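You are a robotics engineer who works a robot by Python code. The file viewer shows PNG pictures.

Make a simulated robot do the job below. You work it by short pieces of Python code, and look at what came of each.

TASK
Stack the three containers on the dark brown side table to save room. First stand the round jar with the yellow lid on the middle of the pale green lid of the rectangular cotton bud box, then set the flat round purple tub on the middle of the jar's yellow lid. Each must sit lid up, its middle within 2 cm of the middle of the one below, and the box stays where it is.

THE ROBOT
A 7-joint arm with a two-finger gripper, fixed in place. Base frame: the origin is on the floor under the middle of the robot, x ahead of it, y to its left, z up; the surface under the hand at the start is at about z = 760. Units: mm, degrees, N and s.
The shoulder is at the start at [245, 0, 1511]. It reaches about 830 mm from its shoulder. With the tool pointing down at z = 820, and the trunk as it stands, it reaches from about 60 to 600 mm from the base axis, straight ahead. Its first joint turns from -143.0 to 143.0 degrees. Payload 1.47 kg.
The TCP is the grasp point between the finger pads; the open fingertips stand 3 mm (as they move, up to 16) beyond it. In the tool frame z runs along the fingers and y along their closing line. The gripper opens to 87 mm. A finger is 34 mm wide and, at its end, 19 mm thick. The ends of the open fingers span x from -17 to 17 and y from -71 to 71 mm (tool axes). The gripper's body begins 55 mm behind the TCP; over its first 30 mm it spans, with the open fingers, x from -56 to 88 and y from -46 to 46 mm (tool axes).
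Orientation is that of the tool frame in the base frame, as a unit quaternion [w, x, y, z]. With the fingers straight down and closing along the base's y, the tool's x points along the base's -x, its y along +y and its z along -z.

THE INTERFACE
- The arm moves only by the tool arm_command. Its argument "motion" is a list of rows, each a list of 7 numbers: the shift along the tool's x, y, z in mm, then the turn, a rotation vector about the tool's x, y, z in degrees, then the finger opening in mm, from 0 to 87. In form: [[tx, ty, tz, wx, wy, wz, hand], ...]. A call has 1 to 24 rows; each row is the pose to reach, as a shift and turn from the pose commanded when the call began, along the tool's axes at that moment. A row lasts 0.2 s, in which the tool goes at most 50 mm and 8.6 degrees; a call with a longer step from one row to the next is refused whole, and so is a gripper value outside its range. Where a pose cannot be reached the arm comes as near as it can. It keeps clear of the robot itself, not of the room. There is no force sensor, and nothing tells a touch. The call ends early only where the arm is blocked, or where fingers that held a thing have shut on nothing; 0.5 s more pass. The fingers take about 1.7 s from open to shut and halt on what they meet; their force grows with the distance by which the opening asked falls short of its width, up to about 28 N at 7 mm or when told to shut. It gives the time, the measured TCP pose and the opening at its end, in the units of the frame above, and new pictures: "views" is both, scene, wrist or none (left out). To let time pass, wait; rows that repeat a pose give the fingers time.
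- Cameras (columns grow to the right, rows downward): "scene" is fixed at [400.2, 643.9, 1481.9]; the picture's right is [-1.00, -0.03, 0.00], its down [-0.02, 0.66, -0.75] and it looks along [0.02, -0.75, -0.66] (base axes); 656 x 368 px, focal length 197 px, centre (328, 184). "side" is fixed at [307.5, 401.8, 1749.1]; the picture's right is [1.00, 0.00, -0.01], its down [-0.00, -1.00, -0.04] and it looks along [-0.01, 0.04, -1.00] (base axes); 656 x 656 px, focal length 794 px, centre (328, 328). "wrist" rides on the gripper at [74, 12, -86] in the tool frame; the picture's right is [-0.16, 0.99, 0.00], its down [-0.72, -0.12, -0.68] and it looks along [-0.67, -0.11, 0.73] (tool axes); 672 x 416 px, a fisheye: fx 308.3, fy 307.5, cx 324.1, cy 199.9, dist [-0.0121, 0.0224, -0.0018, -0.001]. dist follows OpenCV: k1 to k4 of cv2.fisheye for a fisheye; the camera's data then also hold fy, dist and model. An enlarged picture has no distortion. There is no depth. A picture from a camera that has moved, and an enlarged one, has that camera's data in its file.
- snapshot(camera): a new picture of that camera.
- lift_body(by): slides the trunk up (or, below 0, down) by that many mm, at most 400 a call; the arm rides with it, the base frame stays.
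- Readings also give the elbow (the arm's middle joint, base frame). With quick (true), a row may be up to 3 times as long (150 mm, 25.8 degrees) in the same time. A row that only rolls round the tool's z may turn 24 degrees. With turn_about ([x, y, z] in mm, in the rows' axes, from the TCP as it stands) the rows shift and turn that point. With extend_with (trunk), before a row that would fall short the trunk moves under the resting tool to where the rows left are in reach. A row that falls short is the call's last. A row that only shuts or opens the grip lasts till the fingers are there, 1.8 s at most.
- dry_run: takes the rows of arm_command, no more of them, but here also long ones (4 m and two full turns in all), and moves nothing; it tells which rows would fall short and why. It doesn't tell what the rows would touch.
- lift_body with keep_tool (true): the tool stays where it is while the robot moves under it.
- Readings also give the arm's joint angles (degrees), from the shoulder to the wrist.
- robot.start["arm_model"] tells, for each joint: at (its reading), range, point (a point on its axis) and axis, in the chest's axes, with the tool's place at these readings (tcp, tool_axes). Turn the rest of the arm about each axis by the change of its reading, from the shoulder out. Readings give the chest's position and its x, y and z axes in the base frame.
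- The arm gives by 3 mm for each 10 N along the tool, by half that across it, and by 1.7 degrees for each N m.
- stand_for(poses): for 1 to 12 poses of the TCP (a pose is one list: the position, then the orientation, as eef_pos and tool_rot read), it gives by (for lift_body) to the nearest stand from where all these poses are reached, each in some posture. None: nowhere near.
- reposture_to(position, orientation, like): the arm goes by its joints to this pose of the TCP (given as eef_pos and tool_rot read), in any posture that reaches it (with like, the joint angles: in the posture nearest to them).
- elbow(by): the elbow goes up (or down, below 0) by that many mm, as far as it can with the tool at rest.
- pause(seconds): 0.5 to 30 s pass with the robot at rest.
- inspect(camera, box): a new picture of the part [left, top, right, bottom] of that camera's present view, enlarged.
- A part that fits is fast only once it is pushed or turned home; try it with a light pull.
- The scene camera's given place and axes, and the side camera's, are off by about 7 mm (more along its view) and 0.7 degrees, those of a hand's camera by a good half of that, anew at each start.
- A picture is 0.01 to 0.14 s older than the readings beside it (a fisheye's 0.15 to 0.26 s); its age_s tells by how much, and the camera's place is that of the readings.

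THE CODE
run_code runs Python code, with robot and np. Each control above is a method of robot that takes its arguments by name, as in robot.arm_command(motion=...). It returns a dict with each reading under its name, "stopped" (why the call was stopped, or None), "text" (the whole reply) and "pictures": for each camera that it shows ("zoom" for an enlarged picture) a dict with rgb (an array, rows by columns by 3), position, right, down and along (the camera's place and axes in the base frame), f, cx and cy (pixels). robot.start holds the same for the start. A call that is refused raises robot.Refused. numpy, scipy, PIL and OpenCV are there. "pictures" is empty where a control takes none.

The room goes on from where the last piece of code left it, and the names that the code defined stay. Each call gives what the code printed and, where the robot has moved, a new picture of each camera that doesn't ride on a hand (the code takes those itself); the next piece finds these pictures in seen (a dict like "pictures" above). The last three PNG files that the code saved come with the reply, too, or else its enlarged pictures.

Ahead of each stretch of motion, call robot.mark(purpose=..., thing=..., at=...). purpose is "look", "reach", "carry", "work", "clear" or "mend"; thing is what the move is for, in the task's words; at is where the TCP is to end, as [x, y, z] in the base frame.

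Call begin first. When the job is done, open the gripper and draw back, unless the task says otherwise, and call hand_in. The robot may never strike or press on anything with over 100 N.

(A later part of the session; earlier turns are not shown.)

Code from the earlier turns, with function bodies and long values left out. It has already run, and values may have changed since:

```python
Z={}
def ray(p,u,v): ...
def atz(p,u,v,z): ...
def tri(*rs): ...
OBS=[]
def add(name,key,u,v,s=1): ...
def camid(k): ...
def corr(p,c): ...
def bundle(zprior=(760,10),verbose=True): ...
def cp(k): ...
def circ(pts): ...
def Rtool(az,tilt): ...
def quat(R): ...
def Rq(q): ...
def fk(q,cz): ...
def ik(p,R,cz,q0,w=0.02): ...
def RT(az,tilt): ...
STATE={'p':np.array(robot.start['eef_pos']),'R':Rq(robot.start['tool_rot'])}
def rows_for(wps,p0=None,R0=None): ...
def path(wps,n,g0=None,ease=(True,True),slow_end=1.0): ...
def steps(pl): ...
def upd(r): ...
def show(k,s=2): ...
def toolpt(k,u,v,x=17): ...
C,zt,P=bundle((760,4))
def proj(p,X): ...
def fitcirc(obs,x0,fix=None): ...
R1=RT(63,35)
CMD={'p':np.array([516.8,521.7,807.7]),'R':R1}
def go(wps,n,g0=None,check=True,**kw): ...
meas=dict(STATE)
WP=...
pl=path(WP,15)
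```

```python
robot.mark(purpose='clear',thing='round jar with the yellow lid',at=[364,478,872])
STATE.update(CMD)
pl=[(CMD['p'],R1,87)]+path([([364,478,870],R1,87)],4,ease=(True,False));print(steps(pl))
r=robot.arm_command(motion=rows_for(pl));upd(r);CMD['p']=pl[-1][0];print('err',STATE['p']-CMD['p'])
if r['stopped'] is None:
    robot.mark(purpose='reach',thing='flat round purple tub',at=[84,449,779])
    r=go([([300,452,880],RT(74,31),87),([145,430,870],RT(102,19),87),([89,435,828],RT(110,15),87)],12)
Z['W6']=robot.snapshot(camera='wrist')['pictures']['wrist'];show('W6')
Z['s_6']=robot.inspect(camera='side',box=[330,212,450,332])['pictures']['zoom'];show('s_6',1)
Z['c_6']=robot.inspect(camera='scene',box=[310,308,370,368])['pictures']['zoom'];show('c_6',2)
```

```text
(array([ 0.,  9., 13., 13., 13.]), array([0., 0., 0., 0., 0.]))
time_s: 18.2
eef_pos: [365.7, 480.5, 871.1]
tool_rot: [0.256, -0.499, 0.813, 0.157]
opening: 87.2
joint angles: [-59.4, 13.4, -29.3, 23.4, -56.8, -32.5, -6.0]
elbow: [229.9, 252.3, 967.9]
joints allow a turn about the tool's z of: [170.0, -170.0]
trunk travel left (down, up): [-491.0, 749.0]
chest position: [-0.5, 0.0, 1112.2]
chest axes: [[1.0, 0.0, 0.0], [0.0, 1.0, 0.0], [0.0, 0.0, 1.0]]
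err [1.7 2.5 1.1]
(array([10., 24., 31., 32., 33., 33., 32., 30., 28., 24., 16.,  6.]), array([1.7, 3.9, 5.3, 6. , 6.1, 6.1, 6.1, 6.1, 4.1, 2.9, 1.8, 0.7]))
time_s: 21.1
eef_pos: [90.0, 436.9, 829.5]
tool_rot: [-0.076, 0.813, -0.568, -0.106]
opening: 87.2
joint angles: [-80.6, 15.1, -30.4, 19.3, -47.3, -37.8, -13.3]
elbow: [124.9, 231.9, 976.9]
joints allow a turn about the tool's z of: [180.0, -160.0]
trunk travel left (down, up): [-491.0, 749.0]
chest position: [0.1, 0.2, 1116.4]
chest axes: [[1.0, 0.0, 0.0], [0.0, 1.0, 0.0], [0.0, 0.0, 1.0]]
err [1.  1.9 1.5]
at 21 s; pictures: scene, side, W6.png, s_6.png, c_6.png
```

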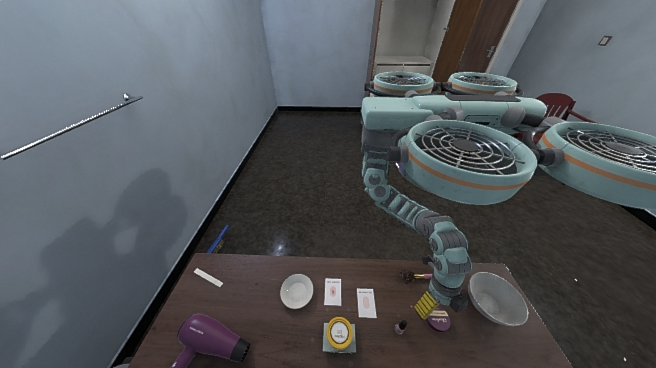

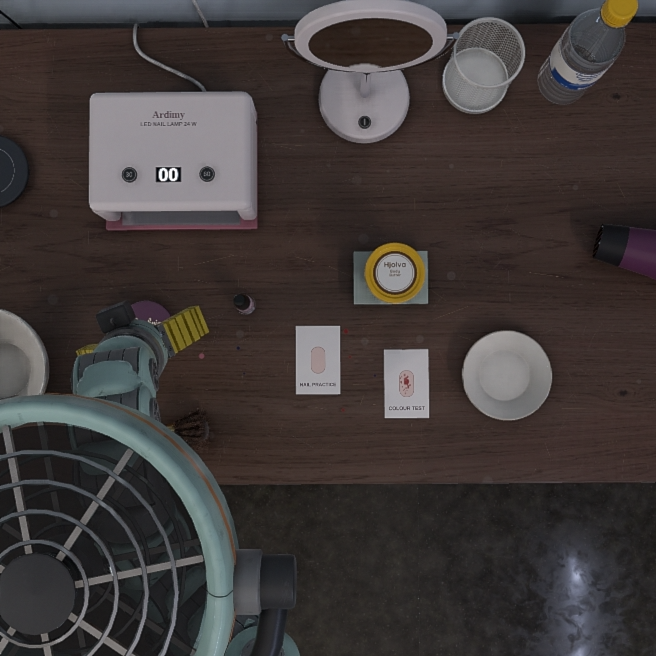

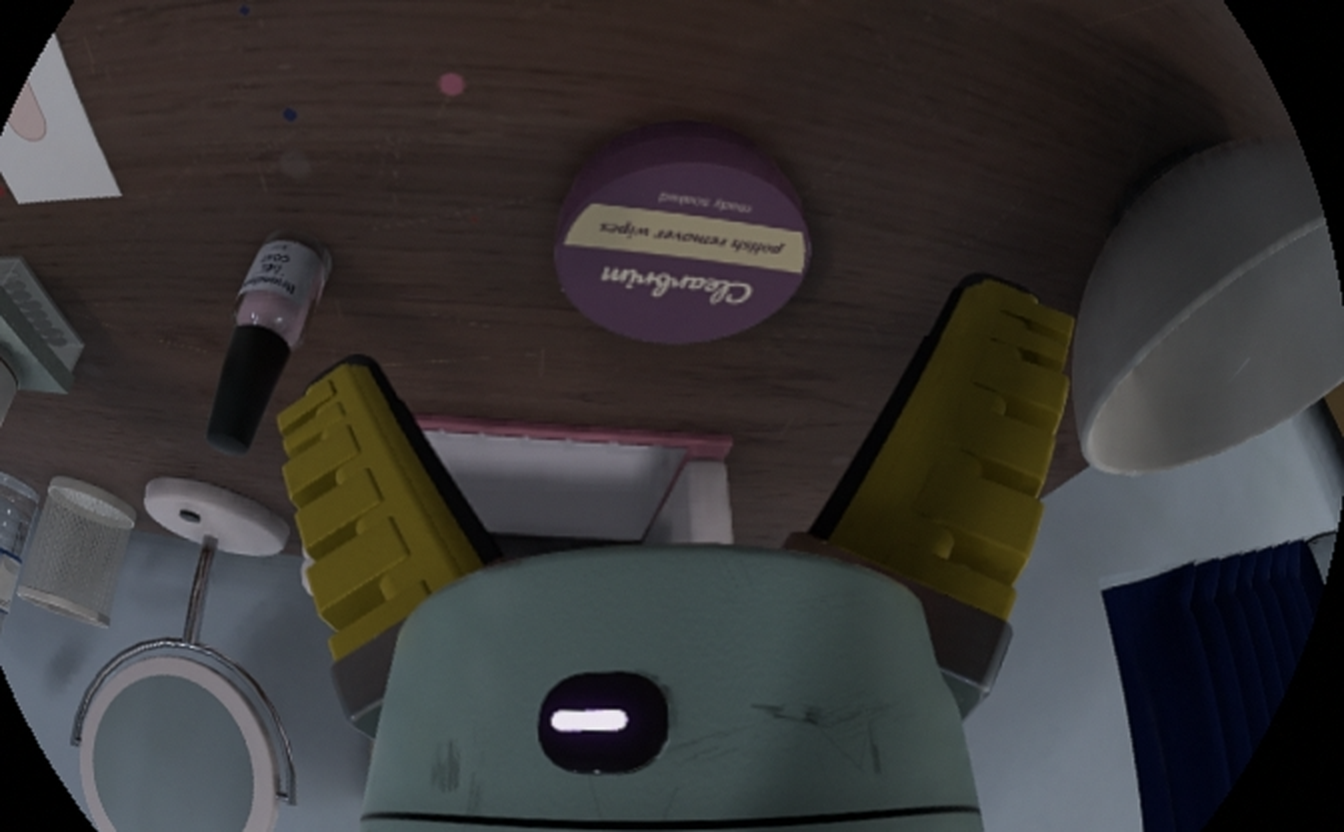

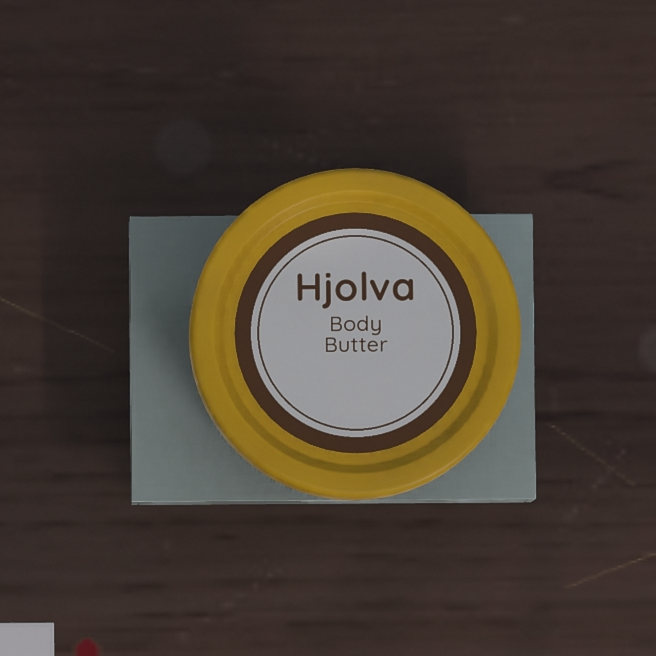

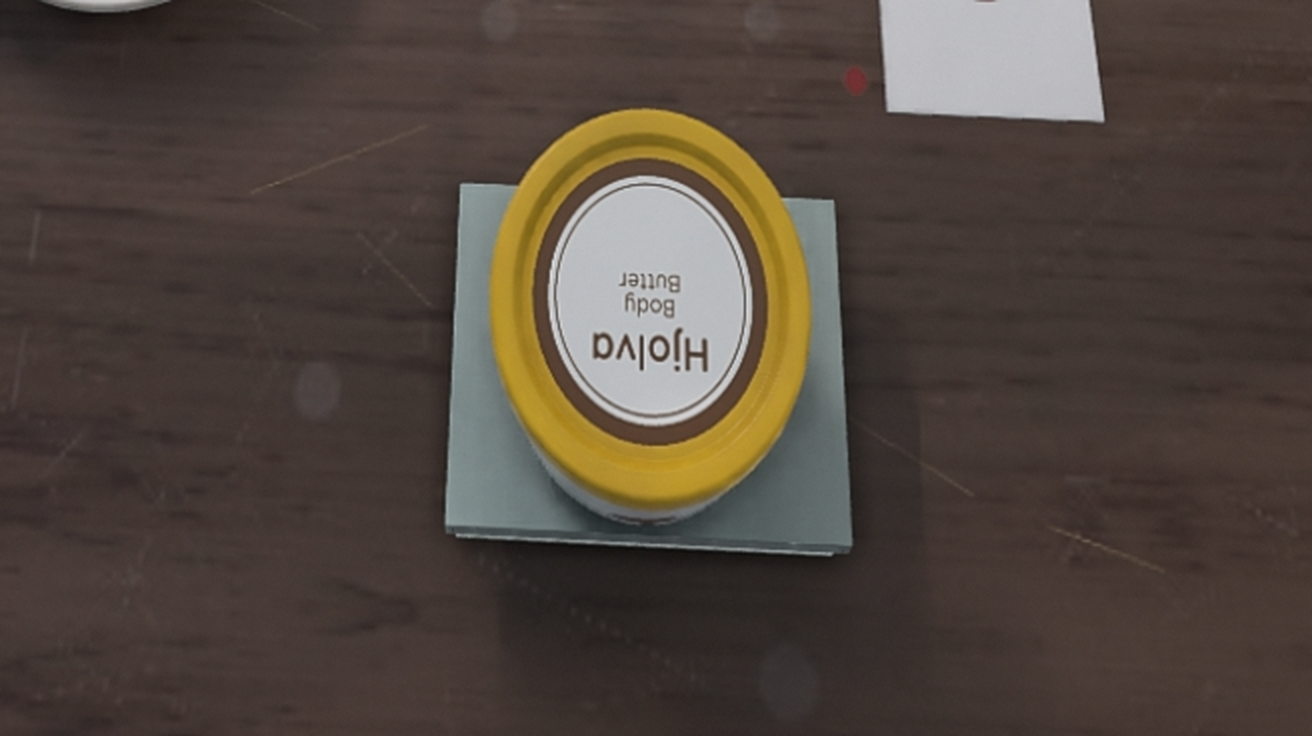

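```python
Z['w6']=robot.inspect(camera='wrist',box=[262,40,422,190])['pictures']['zoom'];show('w6',2)
OBS[:]=[o for o in OBS if not o[0].startswith('tub')]
for n,a,b in [('tub1',(350,699),(801,273)),('tub2',(957,694),(564,244)),('tub3',(401,834),(803,231)),('tub4',(905,830),(594,204))]:
    add(n,'s_tub2',*a,2);add(n,'W6',*b,2)
add('Tpink','W6',452,84,2);add('Tb2','W6',290,115,2);add('Tb3','W6',245,10,2);add('Tn1','W6',122,196,2);add('Tn2','W6',18,203,2)
add('bx3','w5',191,822,2);add('bx4','w5',937,349,2);add('bx1','w5',1154,749,2)
add('bx2','W2',1108,181,2);add('Tsp2','W2',890,40,2)
C,zt,P=bundle((760,4))
J2=fitcirc([('c_6',2,[(548,298),(753,302),(647,176),(655,427)]),('s_6',1,[(355,228),(251,333),(460,333),(355,437)])],[381,511,840,44]);print('jar label',J2)
print('box centre',np.mean([P['bx%d'%i] for i in (1,2,3,4)],0))
ztub=np.mean([P['tub%d'%i][2] for i in (1,2,3,4)])
print('tub',fitcirc([('s_tub2',2,[(655,339),(334,660),(975,660),(655,981)])],[84,450,782,67],{2:ztub}))
```

```text
cost 18.658335877128412 n 321
[[ 3.05 -1.73 -2.96  0.44 -0.02  0.56]
 [-5.69 -1.6   1.79  0.23 -0.37 -0.04]
 [-2.88  1.33 -7.18 -0.06 -0.85  0.18]]
table 761.2194685113643 1.4514259183713805
bx1 [336.66 538.32 787.75] [0.36 0.68 1.36]
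bx2 [426.39 538.07 787.2 ] [0.38 0.8  1.41]
bx3 [426.22 474.39 787.49] [0.42 0.68 1.3 ]
bx4 [336.35 474.53 787.83] [0.41 0.63 1.38]
jH [509.74 538.57 811.8 ] [0.44 0.94 1.32]
jar [521.49 526.06 811.75] [0.71 0.93 2.72]
jdot [516.14 538.33 811.77] [0.45 0.95 1.32]
tub1 [ 50.07 443.64 784.3 ] [0.68 0.6  1.75]
tub2 [113.5 443.5 784.3] [0.53 0.57 1.72]
tub3 [ 55.15 429.5  783.6 ] [0.67 0.58 1.8 ]
tub4 [107.93 429.39 784.3 ] [0.53 0.56 1.76]
jar label (array([382.56, 506.19, 838.61,  44.32]), np.float64(0.19852143124478516))
box centre [381.41 506.33 787.57]
tub (array([ 81.79, 447.44, 784.12,  67.  ]), np.float64(0.016073927838860413))
at 21 s; pictures: w6.png
```

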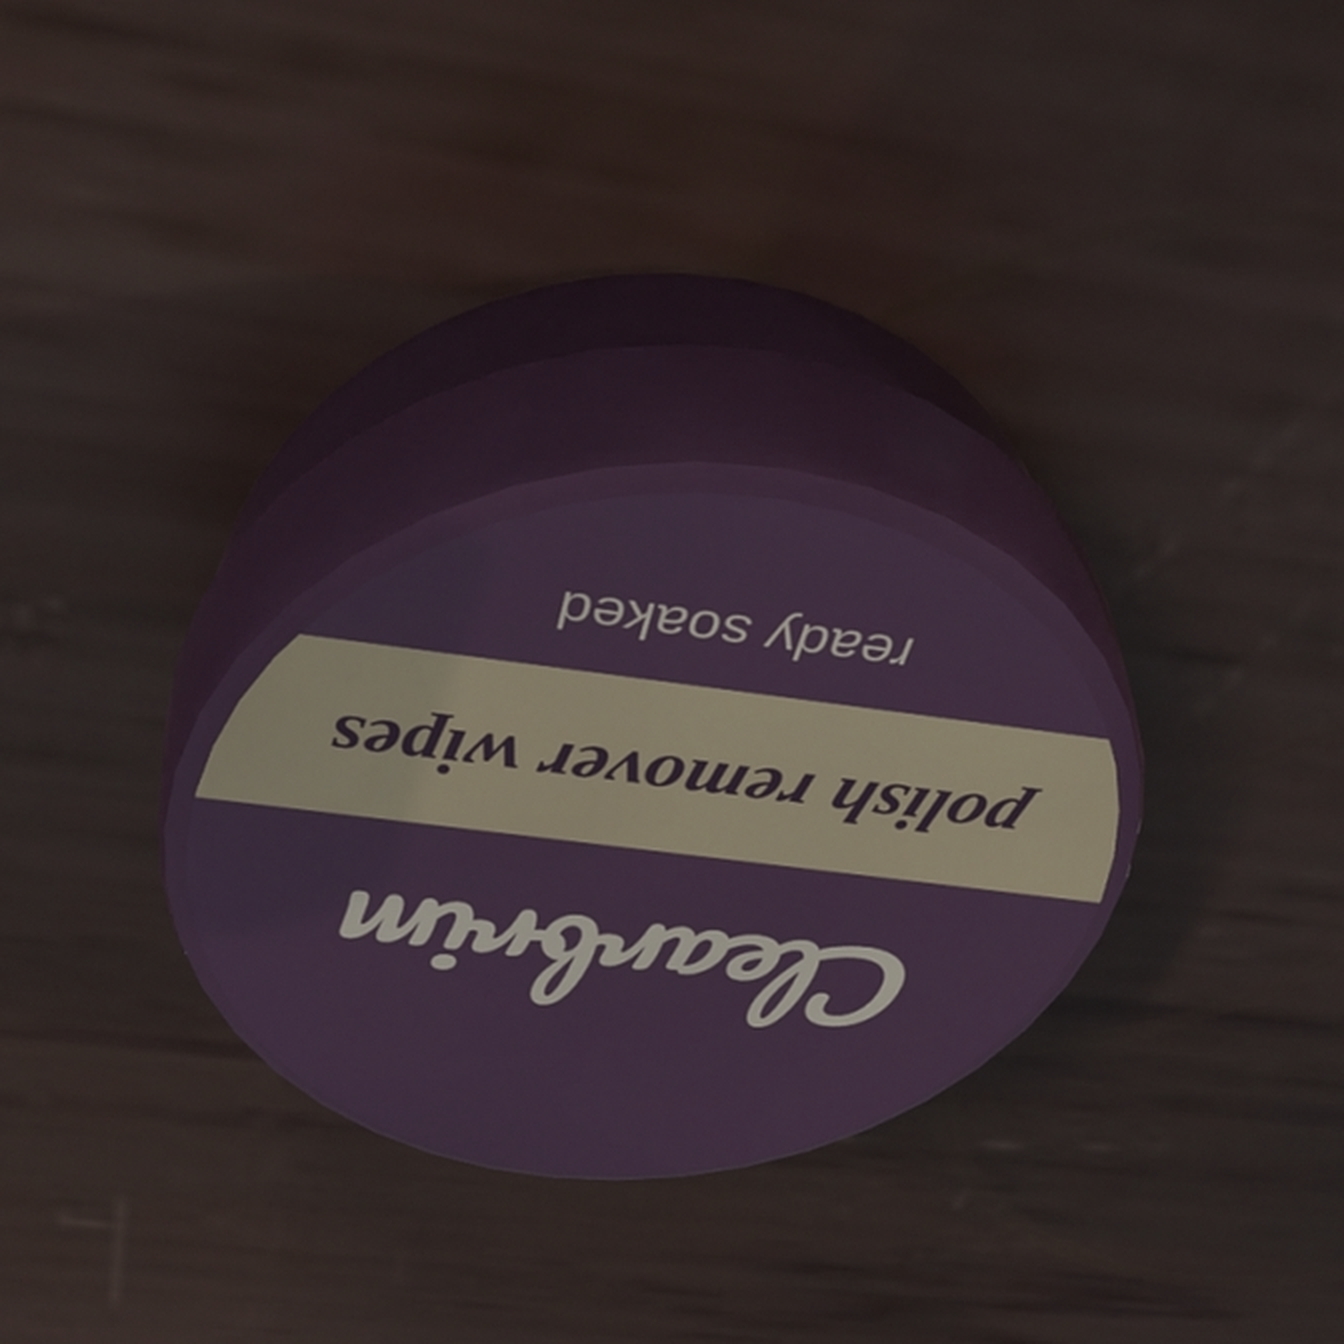

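```python
for uv in [(378,362),(958,283),(280,415),(1072,322)]: print(uv,toolpt('W6',uv[0]/2,uv[1]/2))
G2=np.array([82.8,446.3,780.5]);R2=RT(110,15)
robot.mark(purpose='reach',thing='flat round purple tub',at=G2.tolist())
e=STATE['p']-CMD['p']
r=go([(G2-e,R2,87)],5)
Z['W7']=robot.snapshot(camera='wrist')['pictures']['wrist'];show('W7')
```

```text
(378, 362) [ 17.   -59.27   0.01]
(958, 283) [17.   58.24  1.03]
(280, 415) [ 17.   -80.25 -12.69]
(1072, 322) [ 17.    76.21 -14.25]
(array([ 8., 13., 13., 12.,  5.]), array([0., 0., 0., 0., 0.]))
time_s: 22.3
eef_pos: [82.7, 446.8, 780.8]
tool_rot: [-0.074, 0.812, -0.569, -0.107]
opening: 87.2
joint angles: [-77.2, 14.5, -28.7, 16.0, -40.9, -33.8, -7.6]
elbow: [135.9, 239.4, 950.3]
joints allow a turn about the tool's z of: [180.0, -170.0]
trunk travel left (down, up): [-491.0, 749.0]
chest position: [0.1, 0.2, 1116.3]
chest axes: [[1.0, 0.0, 0.0001], [0.0, 1.0, 0.0], [-0.0001, 0.0, 1.0]]
err [0.9 2.4 1.8]
at 22 s; pictures: scene, side, W7.png
```

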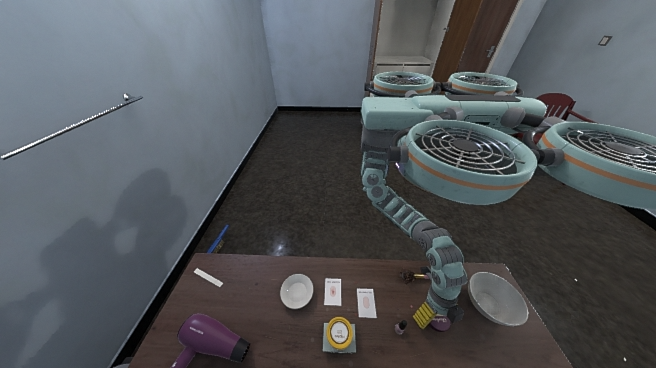

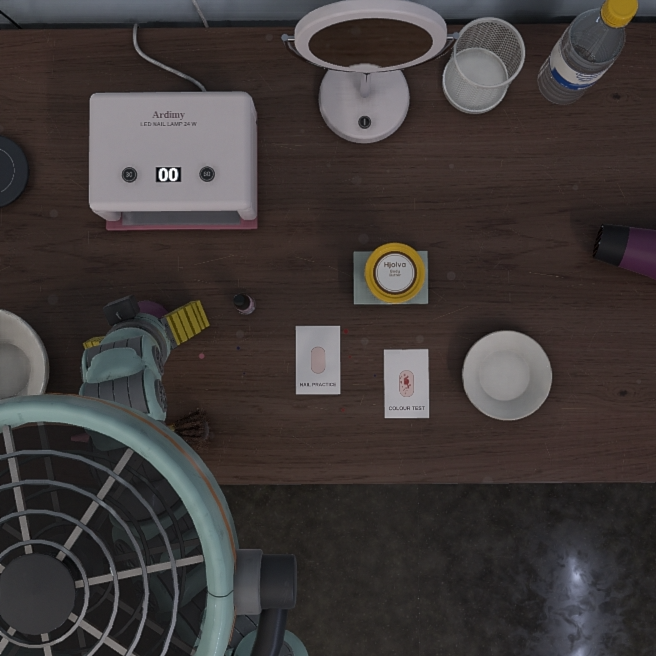

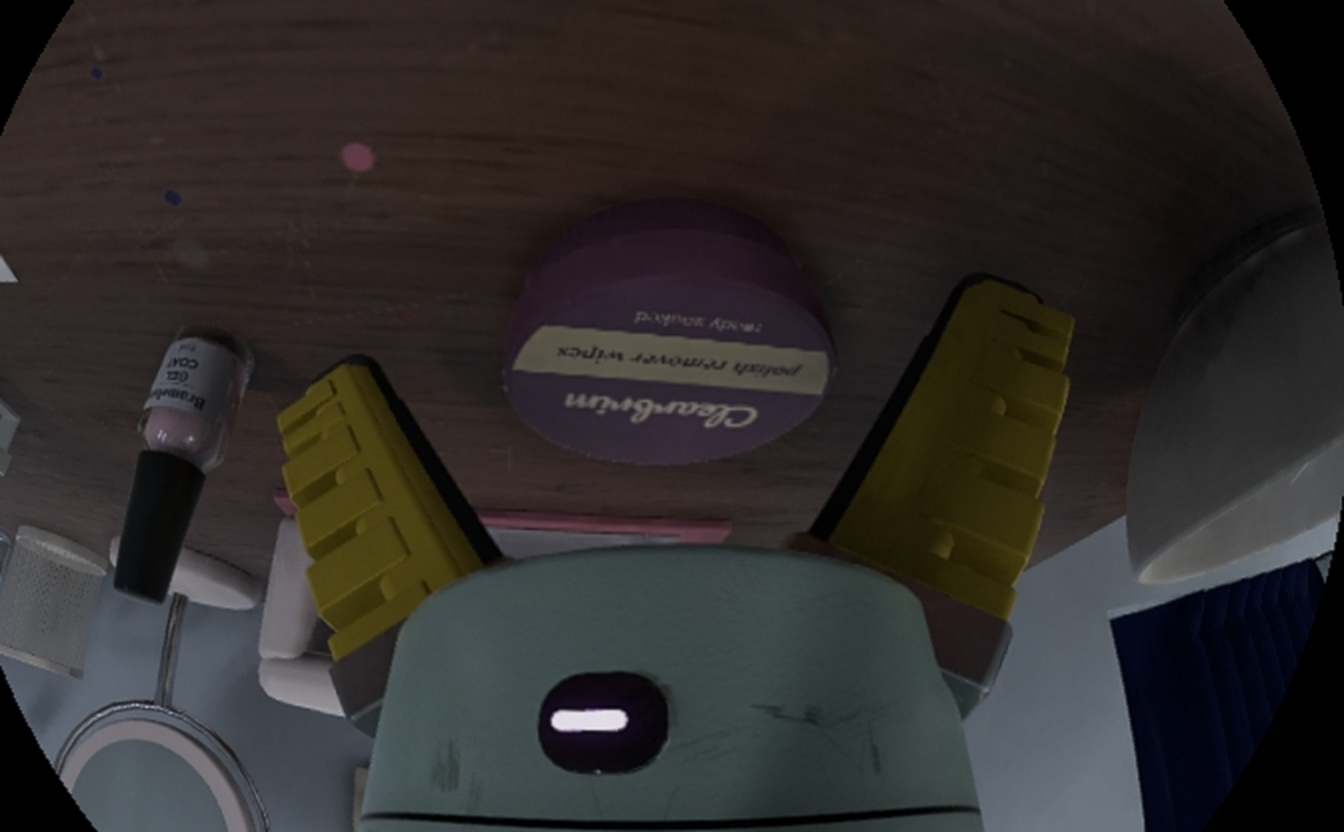

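```python
r=robot.arm_command(motion=[[0,0,0,0,0,0,40]]);upd(r);print('err',STATE['p']-CMD['p'])
Z['W8']=robot.snapshot(camera='wrist')['pictures']['wrist'];show('W8')
```

```text
time_s: 23.5
eef_pos: [82.4, 446.7, 781.1]
tool_rot: [-0.075, 0.812, -0.569, -0.108]
opening: 63.3
joint angles: [-77.2, 14.4, -28.7, 16.0, -41.0, -33.8, -7.7]
elbow: [132.3, 238.1, 949.7]
joints allow a turn about the tool's z of: [180.0, -170.0]
trunk travel left (down, up): [-491.0, 749.0]
chest position: [0.1, 0.2, 1116.4]
chest axes: [[1.0, 0.0, 0.0], [0.0, 1.0, 0.0], [0.0, 0.0, 1.0]]
err [0.6 2.3 2.1]
at 24 s; pictures: scene, side, W8.png
```

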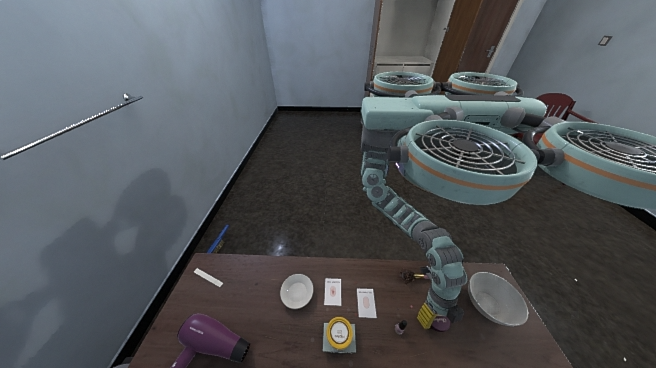

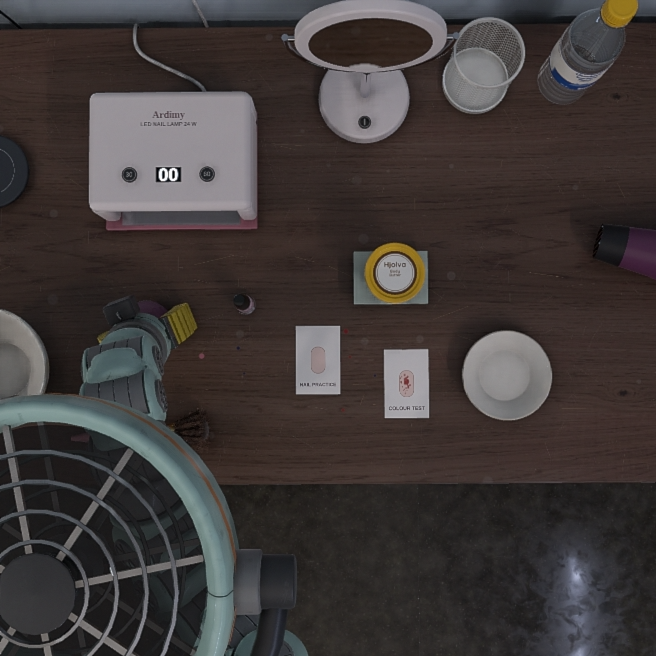

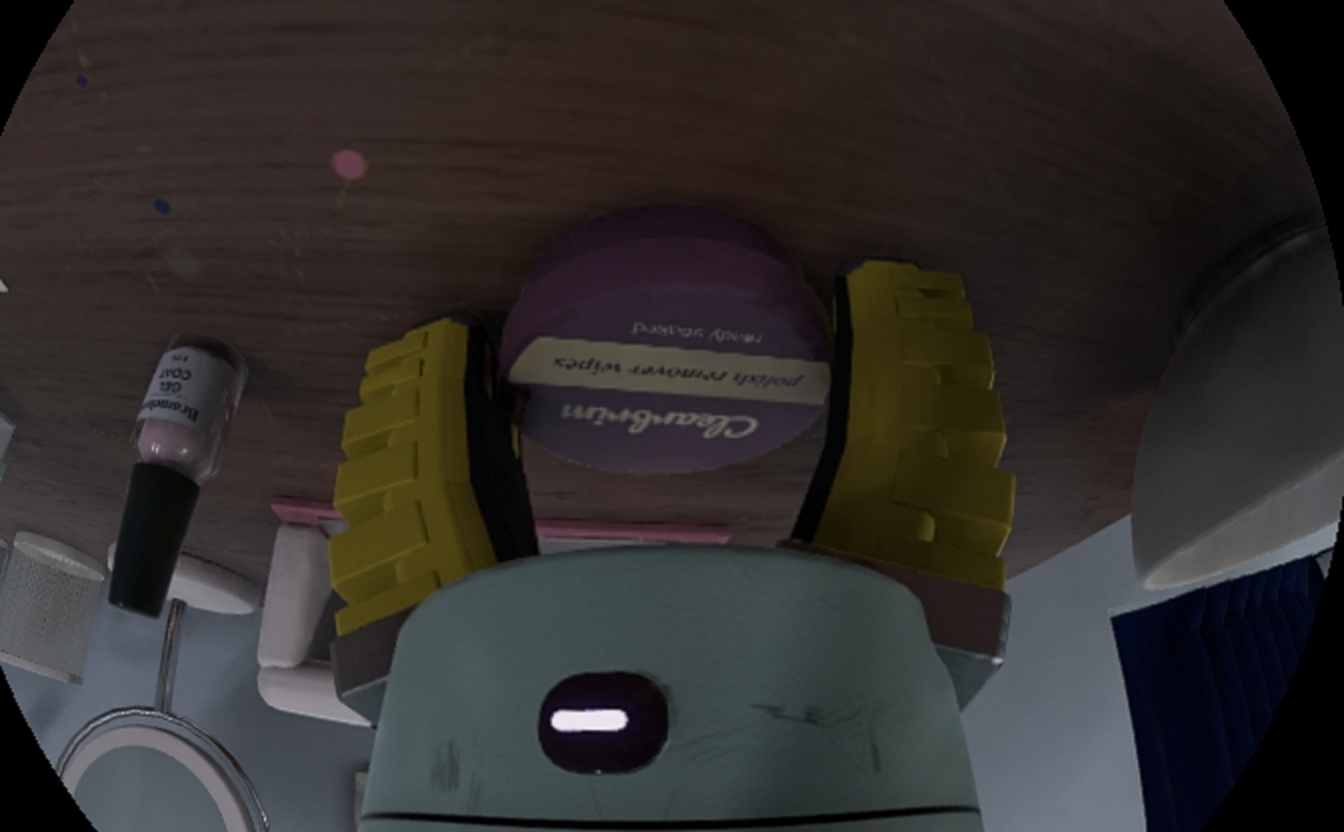

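```python
PL2=np.array([379.5,508,860.]);R3=RT(75,15)
e=STATE['p']-CMD['p']
robot.mark(purpose='carry',thing='flat round purple tub',at=PL2.tolist())
r=go([(np.array([85,450,818])-e,RT(109.5,15),40),(np.array([118,462,872])-e,RT(105,15),40),(np.array([230,490,890])-e,RT(92,15),40),(np.array([352,505,887])-e,RT(78,15),40),(PL2+[0,0,11]-e,R3,40)],18)
Z['W9']=robot.snapshot(camera='wrist')['pictures']['wrist'];show('W9')
Z['s_9']=robot.inspect(camera='side',box=[330,205,460,335])['pictures']['zoom'];show('s_9',1)
Z['c_9']=robot.inspect(camera='scene',box=[310,302,370,362])['pictures']['zoom'];show('c_9',2)
```

```text
(array([ 7., 14., 21., 29., 27., 22., 26., 29., 29., 27., 27., 27., 27.,
       22., 17., 13.,  9.,  4.]), array([0.1, 0.2, 0.5, 1.8, 1.9, 2.7, 3. , 3. , 3. , 3. , 3. , 3. , 3. ,
       2.6, 1.9, 1.2, 0.8, 0.3]))
time_s: 27.6
eef_pos: [380.1, 506.4, 869.9]
tool_rot: [0.105, -0.604, 0.786, 0.079]
opening: 63.3
joint angles: [-36.3, 28.4, -26.5, 5.5, -7.5, -31.5, 11.9]
elbow: [357.4, 292.4, 1058.3]
joints allow a turn about the tool's z of: [170.0, -180.0]
trunk travel left (down, up): [-491.0, 749.0]
chest position: [0.7, -0.1, 1116.1]
chest axes: [[1.0, 0.0, -0.0001], [0.0, 1.0, 0.0], [0.0001, 0.0, 1.0]]
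err [1.2 0.7 1. ]
at 28 s; pictures: scene, side, W9.png, s_9.png, c_9.png
```

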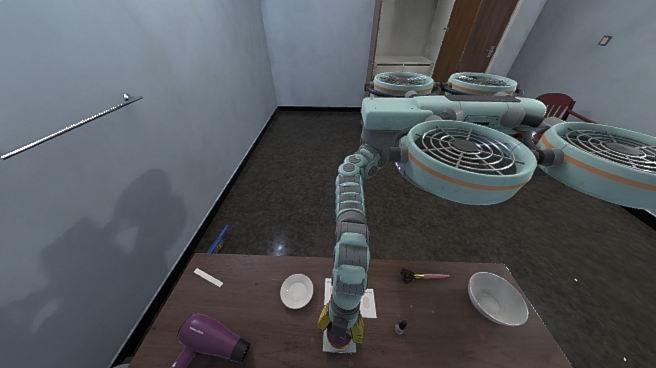

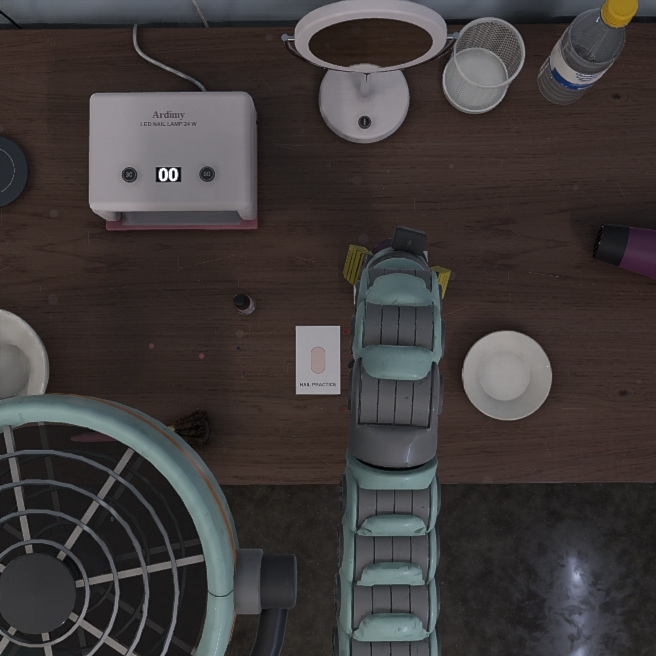

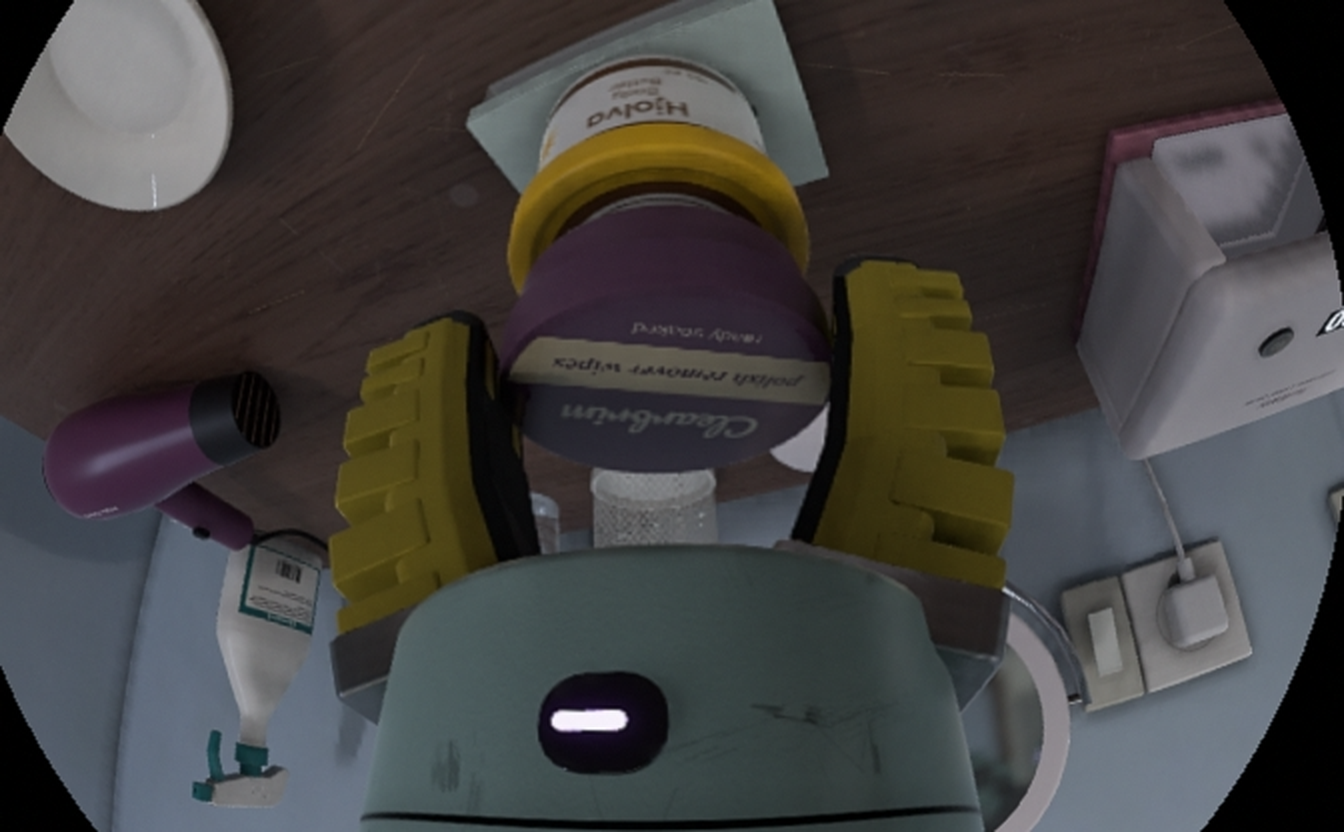

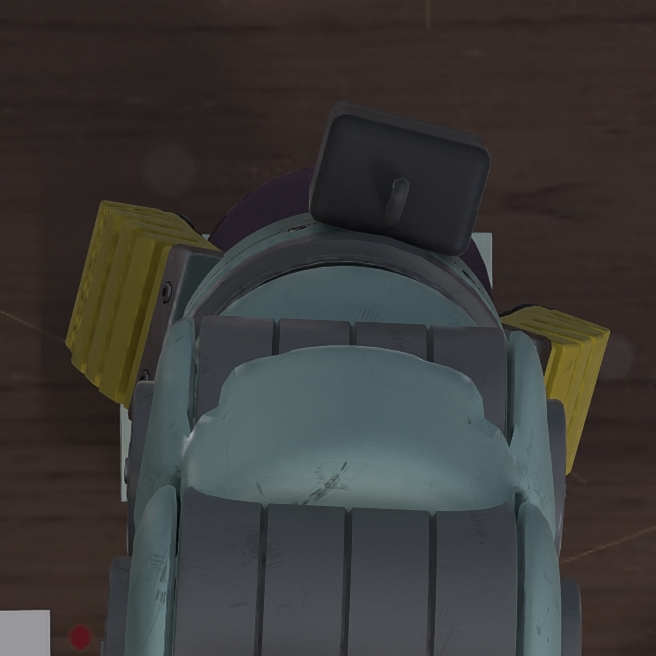

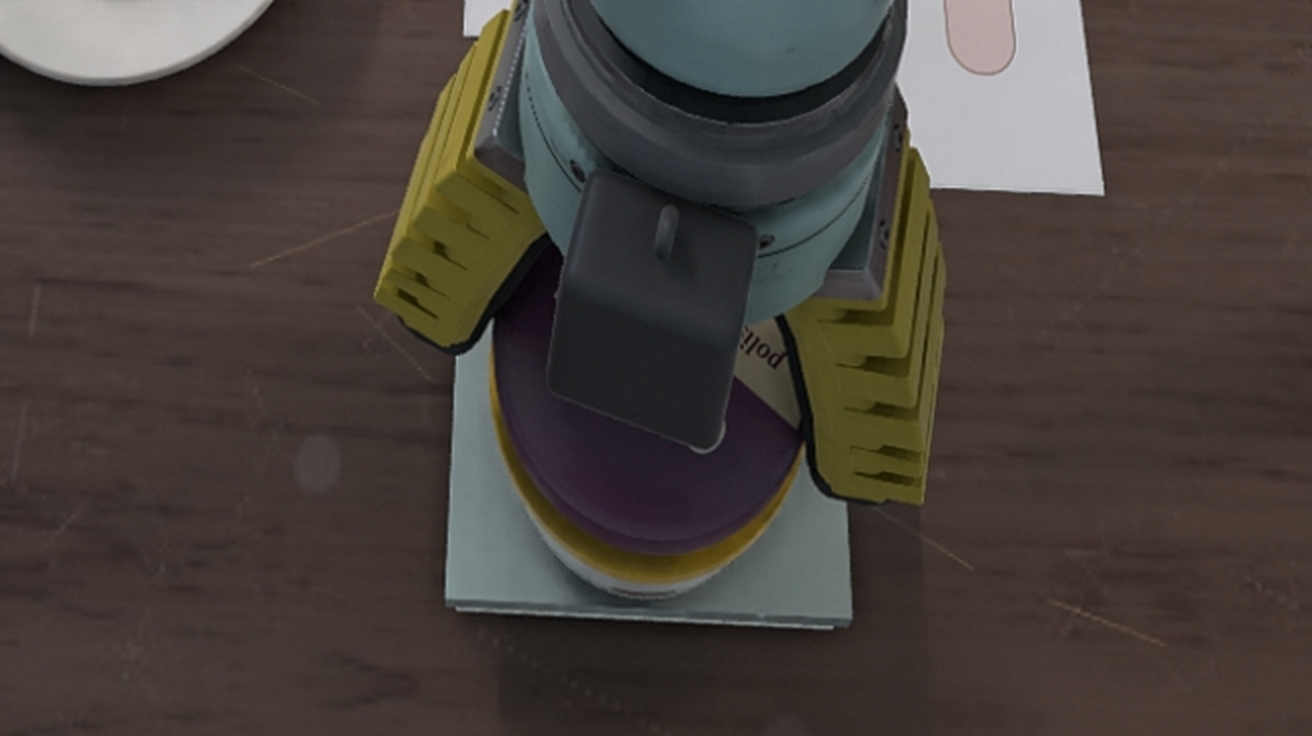

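```python
print('jar',J2[0])
print('tub',fitcirc([('s_9',1,[(209,238),(250,194),(305,168),(491,285),(480,252)]),('c_9',2,[(660,541),(560,497),(770,492),(503,390)])],[382,506,872,67],{3:67,2:872.5}))
print('tub wrist',fitcirc([('W9',2,[(660,471),(560,445),(780,443),(680,288),(560,315),(790,322)])],[382,506,872,67],{3:67}))
print('jar wrist',fitcirc([('W9',2,[(670,123),(580,146),(750,146),(525,196),(795,192)])],[382,506,830,69],{3:69.3}))
print('tub base',fitcirc([('w6',2,[(665,273),(480,309),(860,318),(340,407),(970,413)])],[82,447,761,64],{2:761.2}))
```

```text
jar [382.56 506.19 838.61  44.32]
tub (array([382.58, 507.72, 872.51,  67.  ]), np.float64(0.7128755395742274))
tub wrist (array([385.07, 513.31, 871.59,  67.  ]), np.float64(1.60306380161607))
jar wrist (array([383.62, 508.04, 831.15,  69.3 ]), np.float64(0.3354742877833843))
tub base (array([ 82.23, 444.28, 761.2 ,  55.92]), np.float64(0.06254373722022422))
at 28 s; pictures: none, as the robot has not moved
```

```python
r=go([(CMD['p']+[-0.4,-1.8,-11.5],R3,40)],4)
Z['W10']=robot.snapshot(camera='wrist')['pictures']['wrist'];show('W10')
Z['w10']=robot.inspect(camera='wrist',box=[220,20,440,200])['pictures']['zoom'];show('w10',2)
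```

```text
(array([3., 4., 4., 2.]), array([0., 0., 0., 0.]))
time_s: 28.6
eef_pos: [379.5, 505.4, 859.7]
tool_rot: [0.105, -0.604, 0.786, 0.079]
opening: 63.3
joint angles: [-35.1, 27.9, -27.4, 5.3, -8.9, -30.9, 12.3]
elbow: [357.3, 289.4, 1051.4]
joints allow a turn about the tool's z of: [170.0, -180.0]
trunk travel left (down, up): [-491.0, 749.0]
chest position: [0.8, 0.0, 1116.1]
chest axes: [[1.0, 0.0, 0.0001], [0.0, 1.0, 0.0001], [-0.0001, -0.0001, 1.0]]
err [1.  1.5 2.3]
at 29 s; pictures: scene, side, W10.png, w10.png
```

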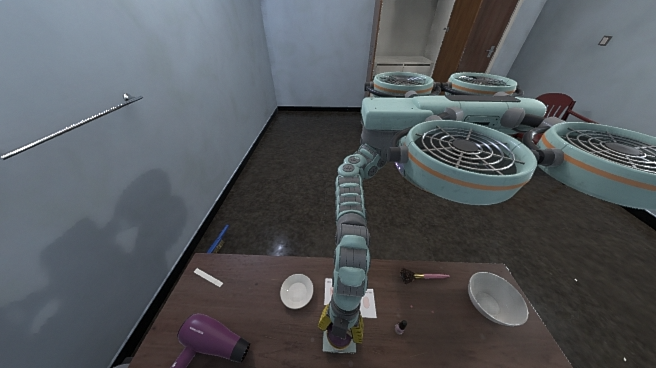

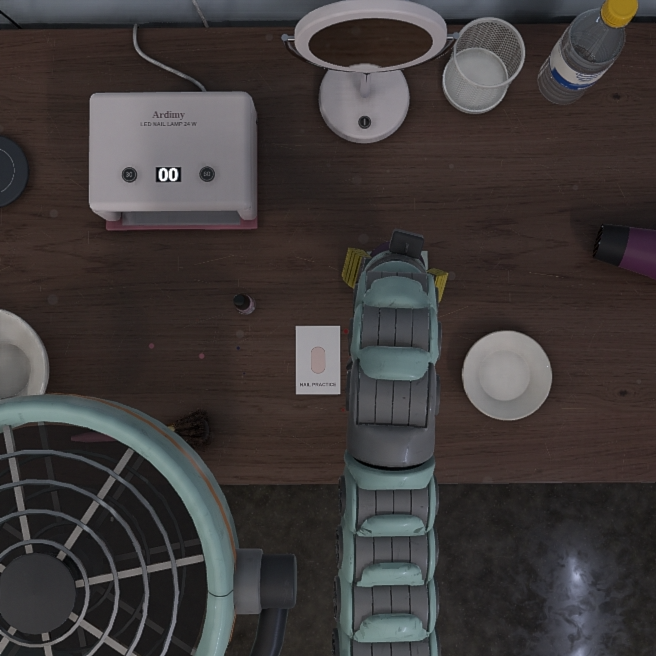

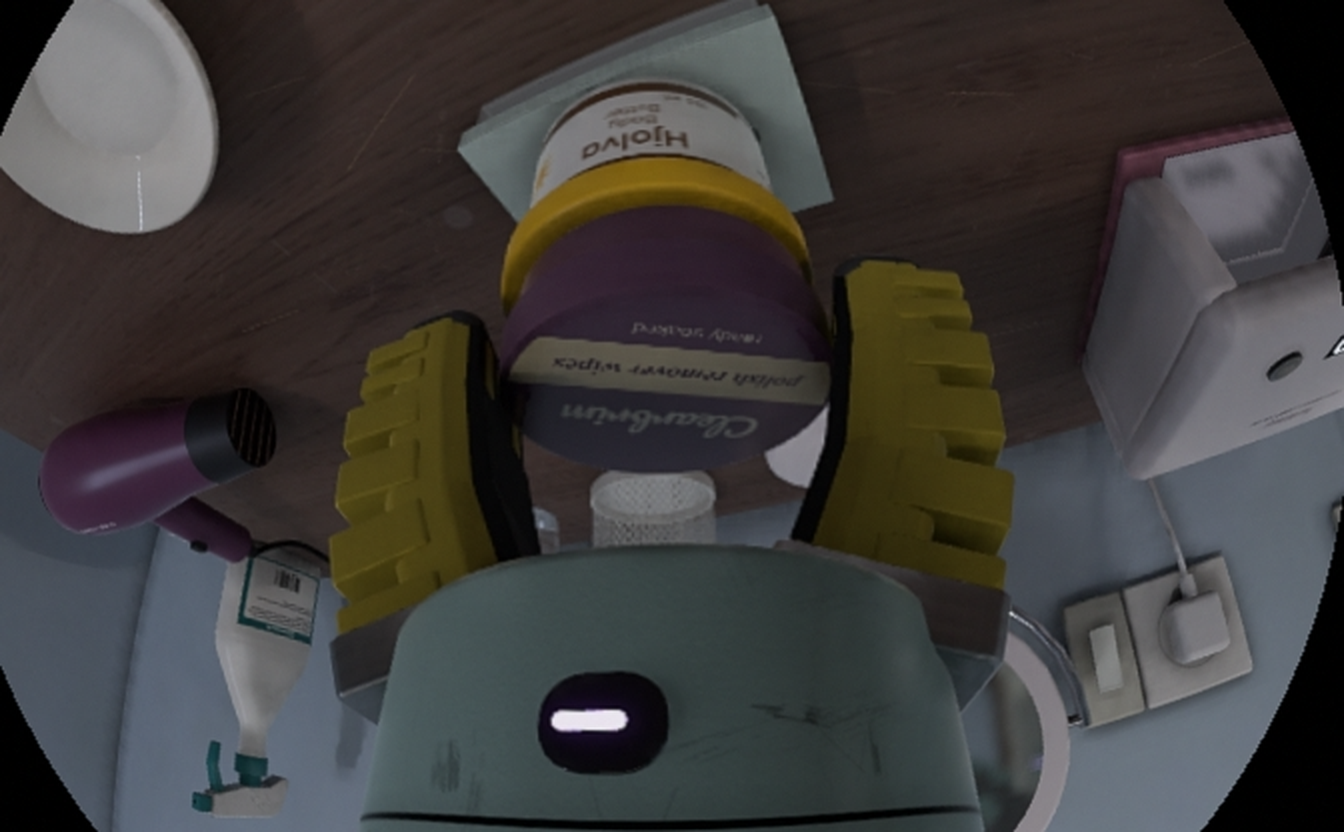

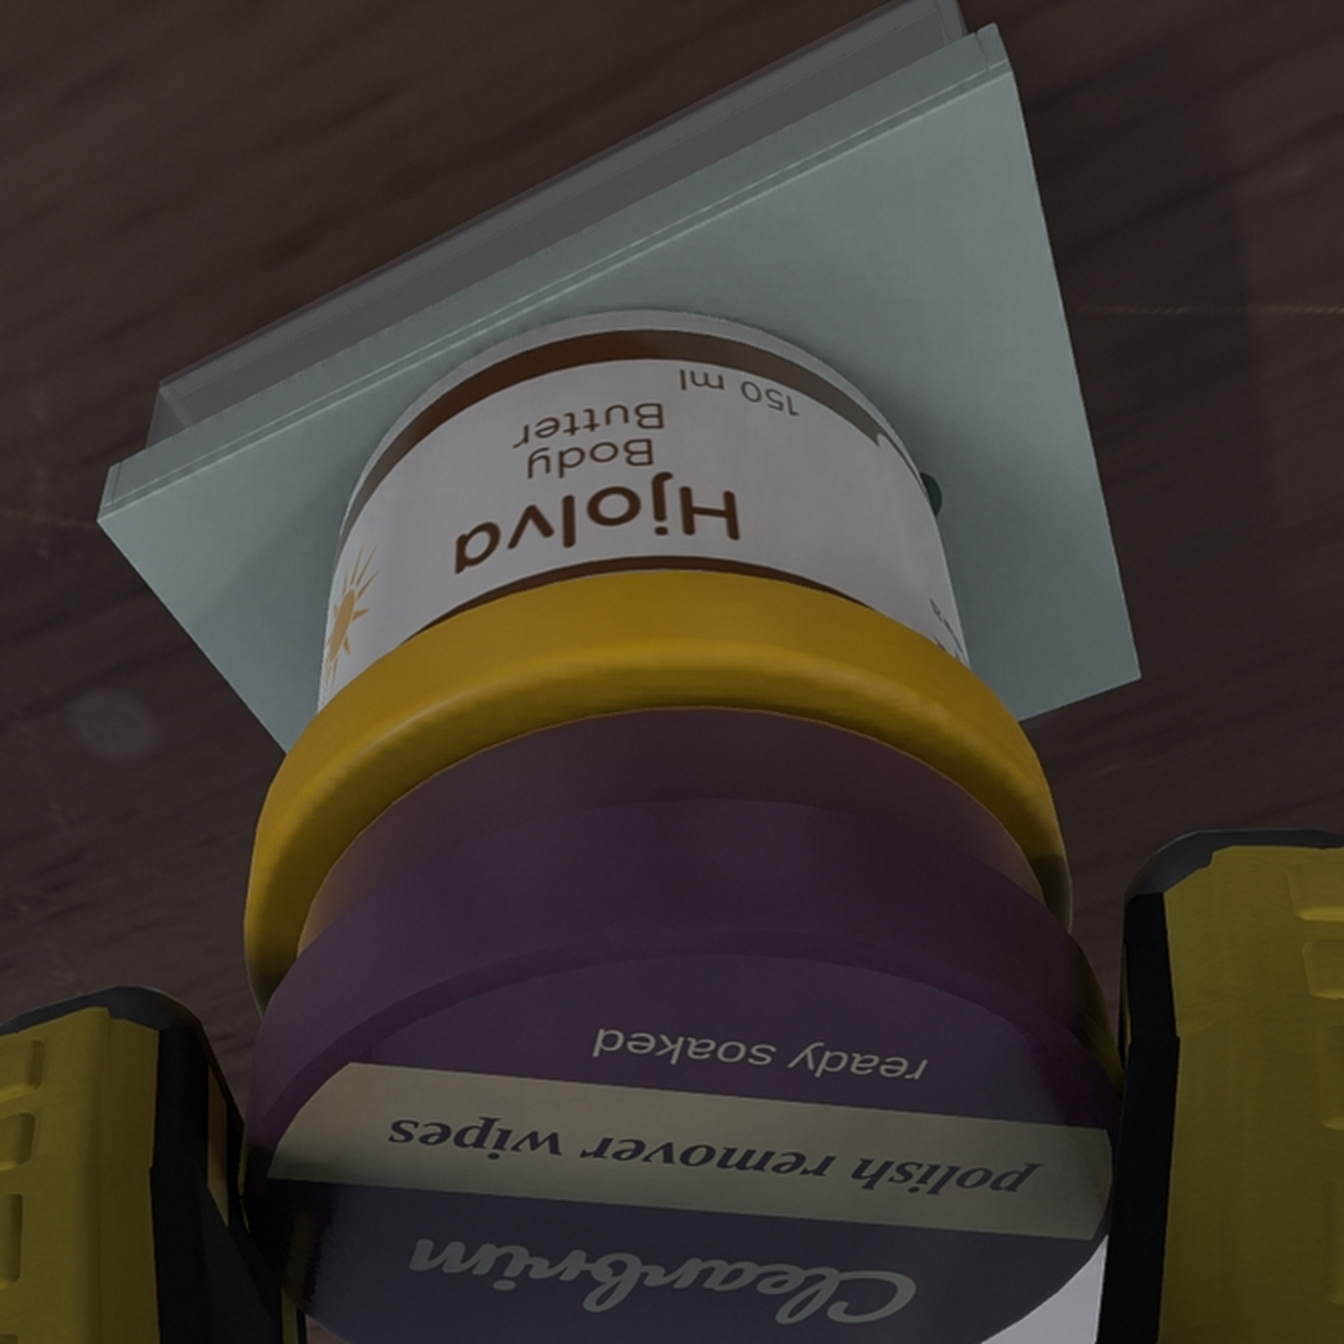

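```python
END=[360,430,955]
STATE.update(CMD)
pl=[(CMD['p'],R3,87)]+path([([375,490,905],RT(75,17),87),(END,RT(75,27),87)],7);print(steps(pl))
rows=rows_for(pl);d=robot.dry_run(motion=rows);print(d['text'])
if 'every row is in reach' in d['text']:
    robot.mark(purpose='clear',thing='flat round purple tub',at=END)
    r=robot.arm_command(motion=rows);upd(r);CMD['p']=pl[-1][0];CMD['R']=pl[-1][1]
    Z['W11']=robot.snapshot(camera='wrist')['pictures']['wrist'];show('W11')
    Z['s_11']=robot.inspect(camera='side',box=[330,212,450,332])['pictures']['zoom'];show('s_11',1)
    Z['c_11']=robot.inspect(camera='scene',box=[310,308,370,368])['pictures']['zoom'];show('c_11',2)
```

```text
(array([ 0., 12., 24., 22., 22., 24., 20.,  7.]), array([0. , 0.4, 0.9, 1.6, 3. , 3. , 2.2, 0.8]))
would fall short: row 6, 7, 8 (row 6: joint 3, 6 at its end (1 is at the shoulder); short by 21.0 mm and 2.0 degrees; the last pose is in reach with the trunk moved by 50.0 mm; with extend_with the robot looks for a place from which the rows are in reach)
at 29 s; pictures: scene, side
```

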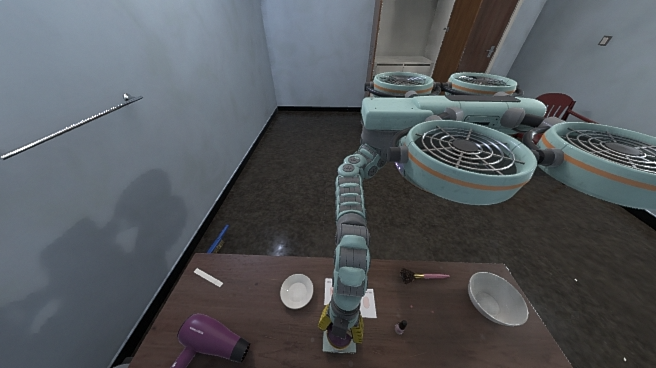

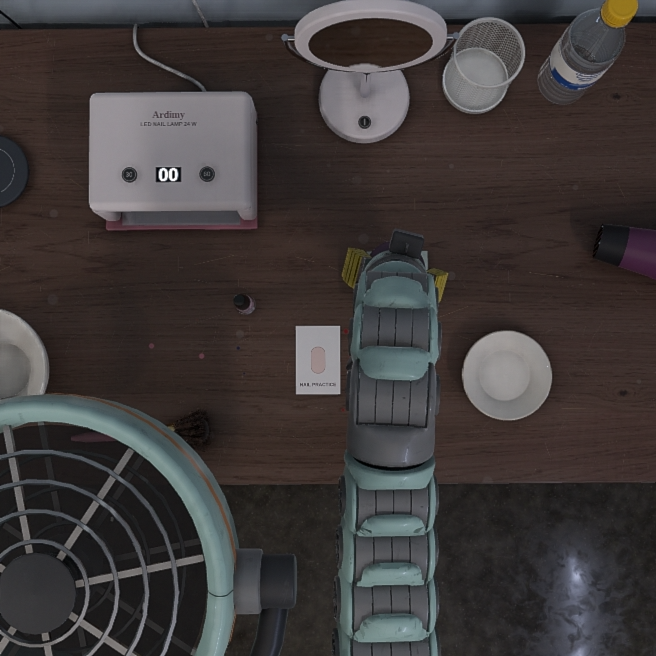

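```python
for END,t in [([364,445,965],40),([364,445,965],46),([368,460,970],40),([370,470,975],36)]:
    pl=[(CMD['p'],R3,87)]+path([([375,492,903],RT(75,21),87),(END,RT(75,t),87)],7)
    print(END,t,steps(pl),robot.dry_run(motion=rows_for(pl))['text'])
```

```text
[364, 445, 965] 40 (array([ 0., 11., 23., 22., 22., 23., 18.,  7.]), array([0. , 1.4, 2.9, 4. , 5.6, 5.6, 4.2, 1.5])) every row is in reach
[364, 445, 965] 46 (array([ 0., 11., 23., 22., 22., 23., 18.,  7.]), array([0. , 1.4, 2.9, 4.6, 7.3, 7.3, 5.5, 2. ])) every row is in reach
[368, 460, 970] 40 (array([ 0., 10., 22., 22., 22., 22., 17.,  6.]), array([0. , 1.3, 2.8, 3.7, 5.7, 5.7, 4.3, 1.6])) every row is in reach
[370, 470, 975] 36 (array([ 0., 10., 22., 22., 22., 22., 17.,  6.]), array([0. , 1.3, 2.8, 3.4, 4.5, 4.5, 3.3, 1.2])) every row is in reach
at 29 s; pictures: scene, side
```

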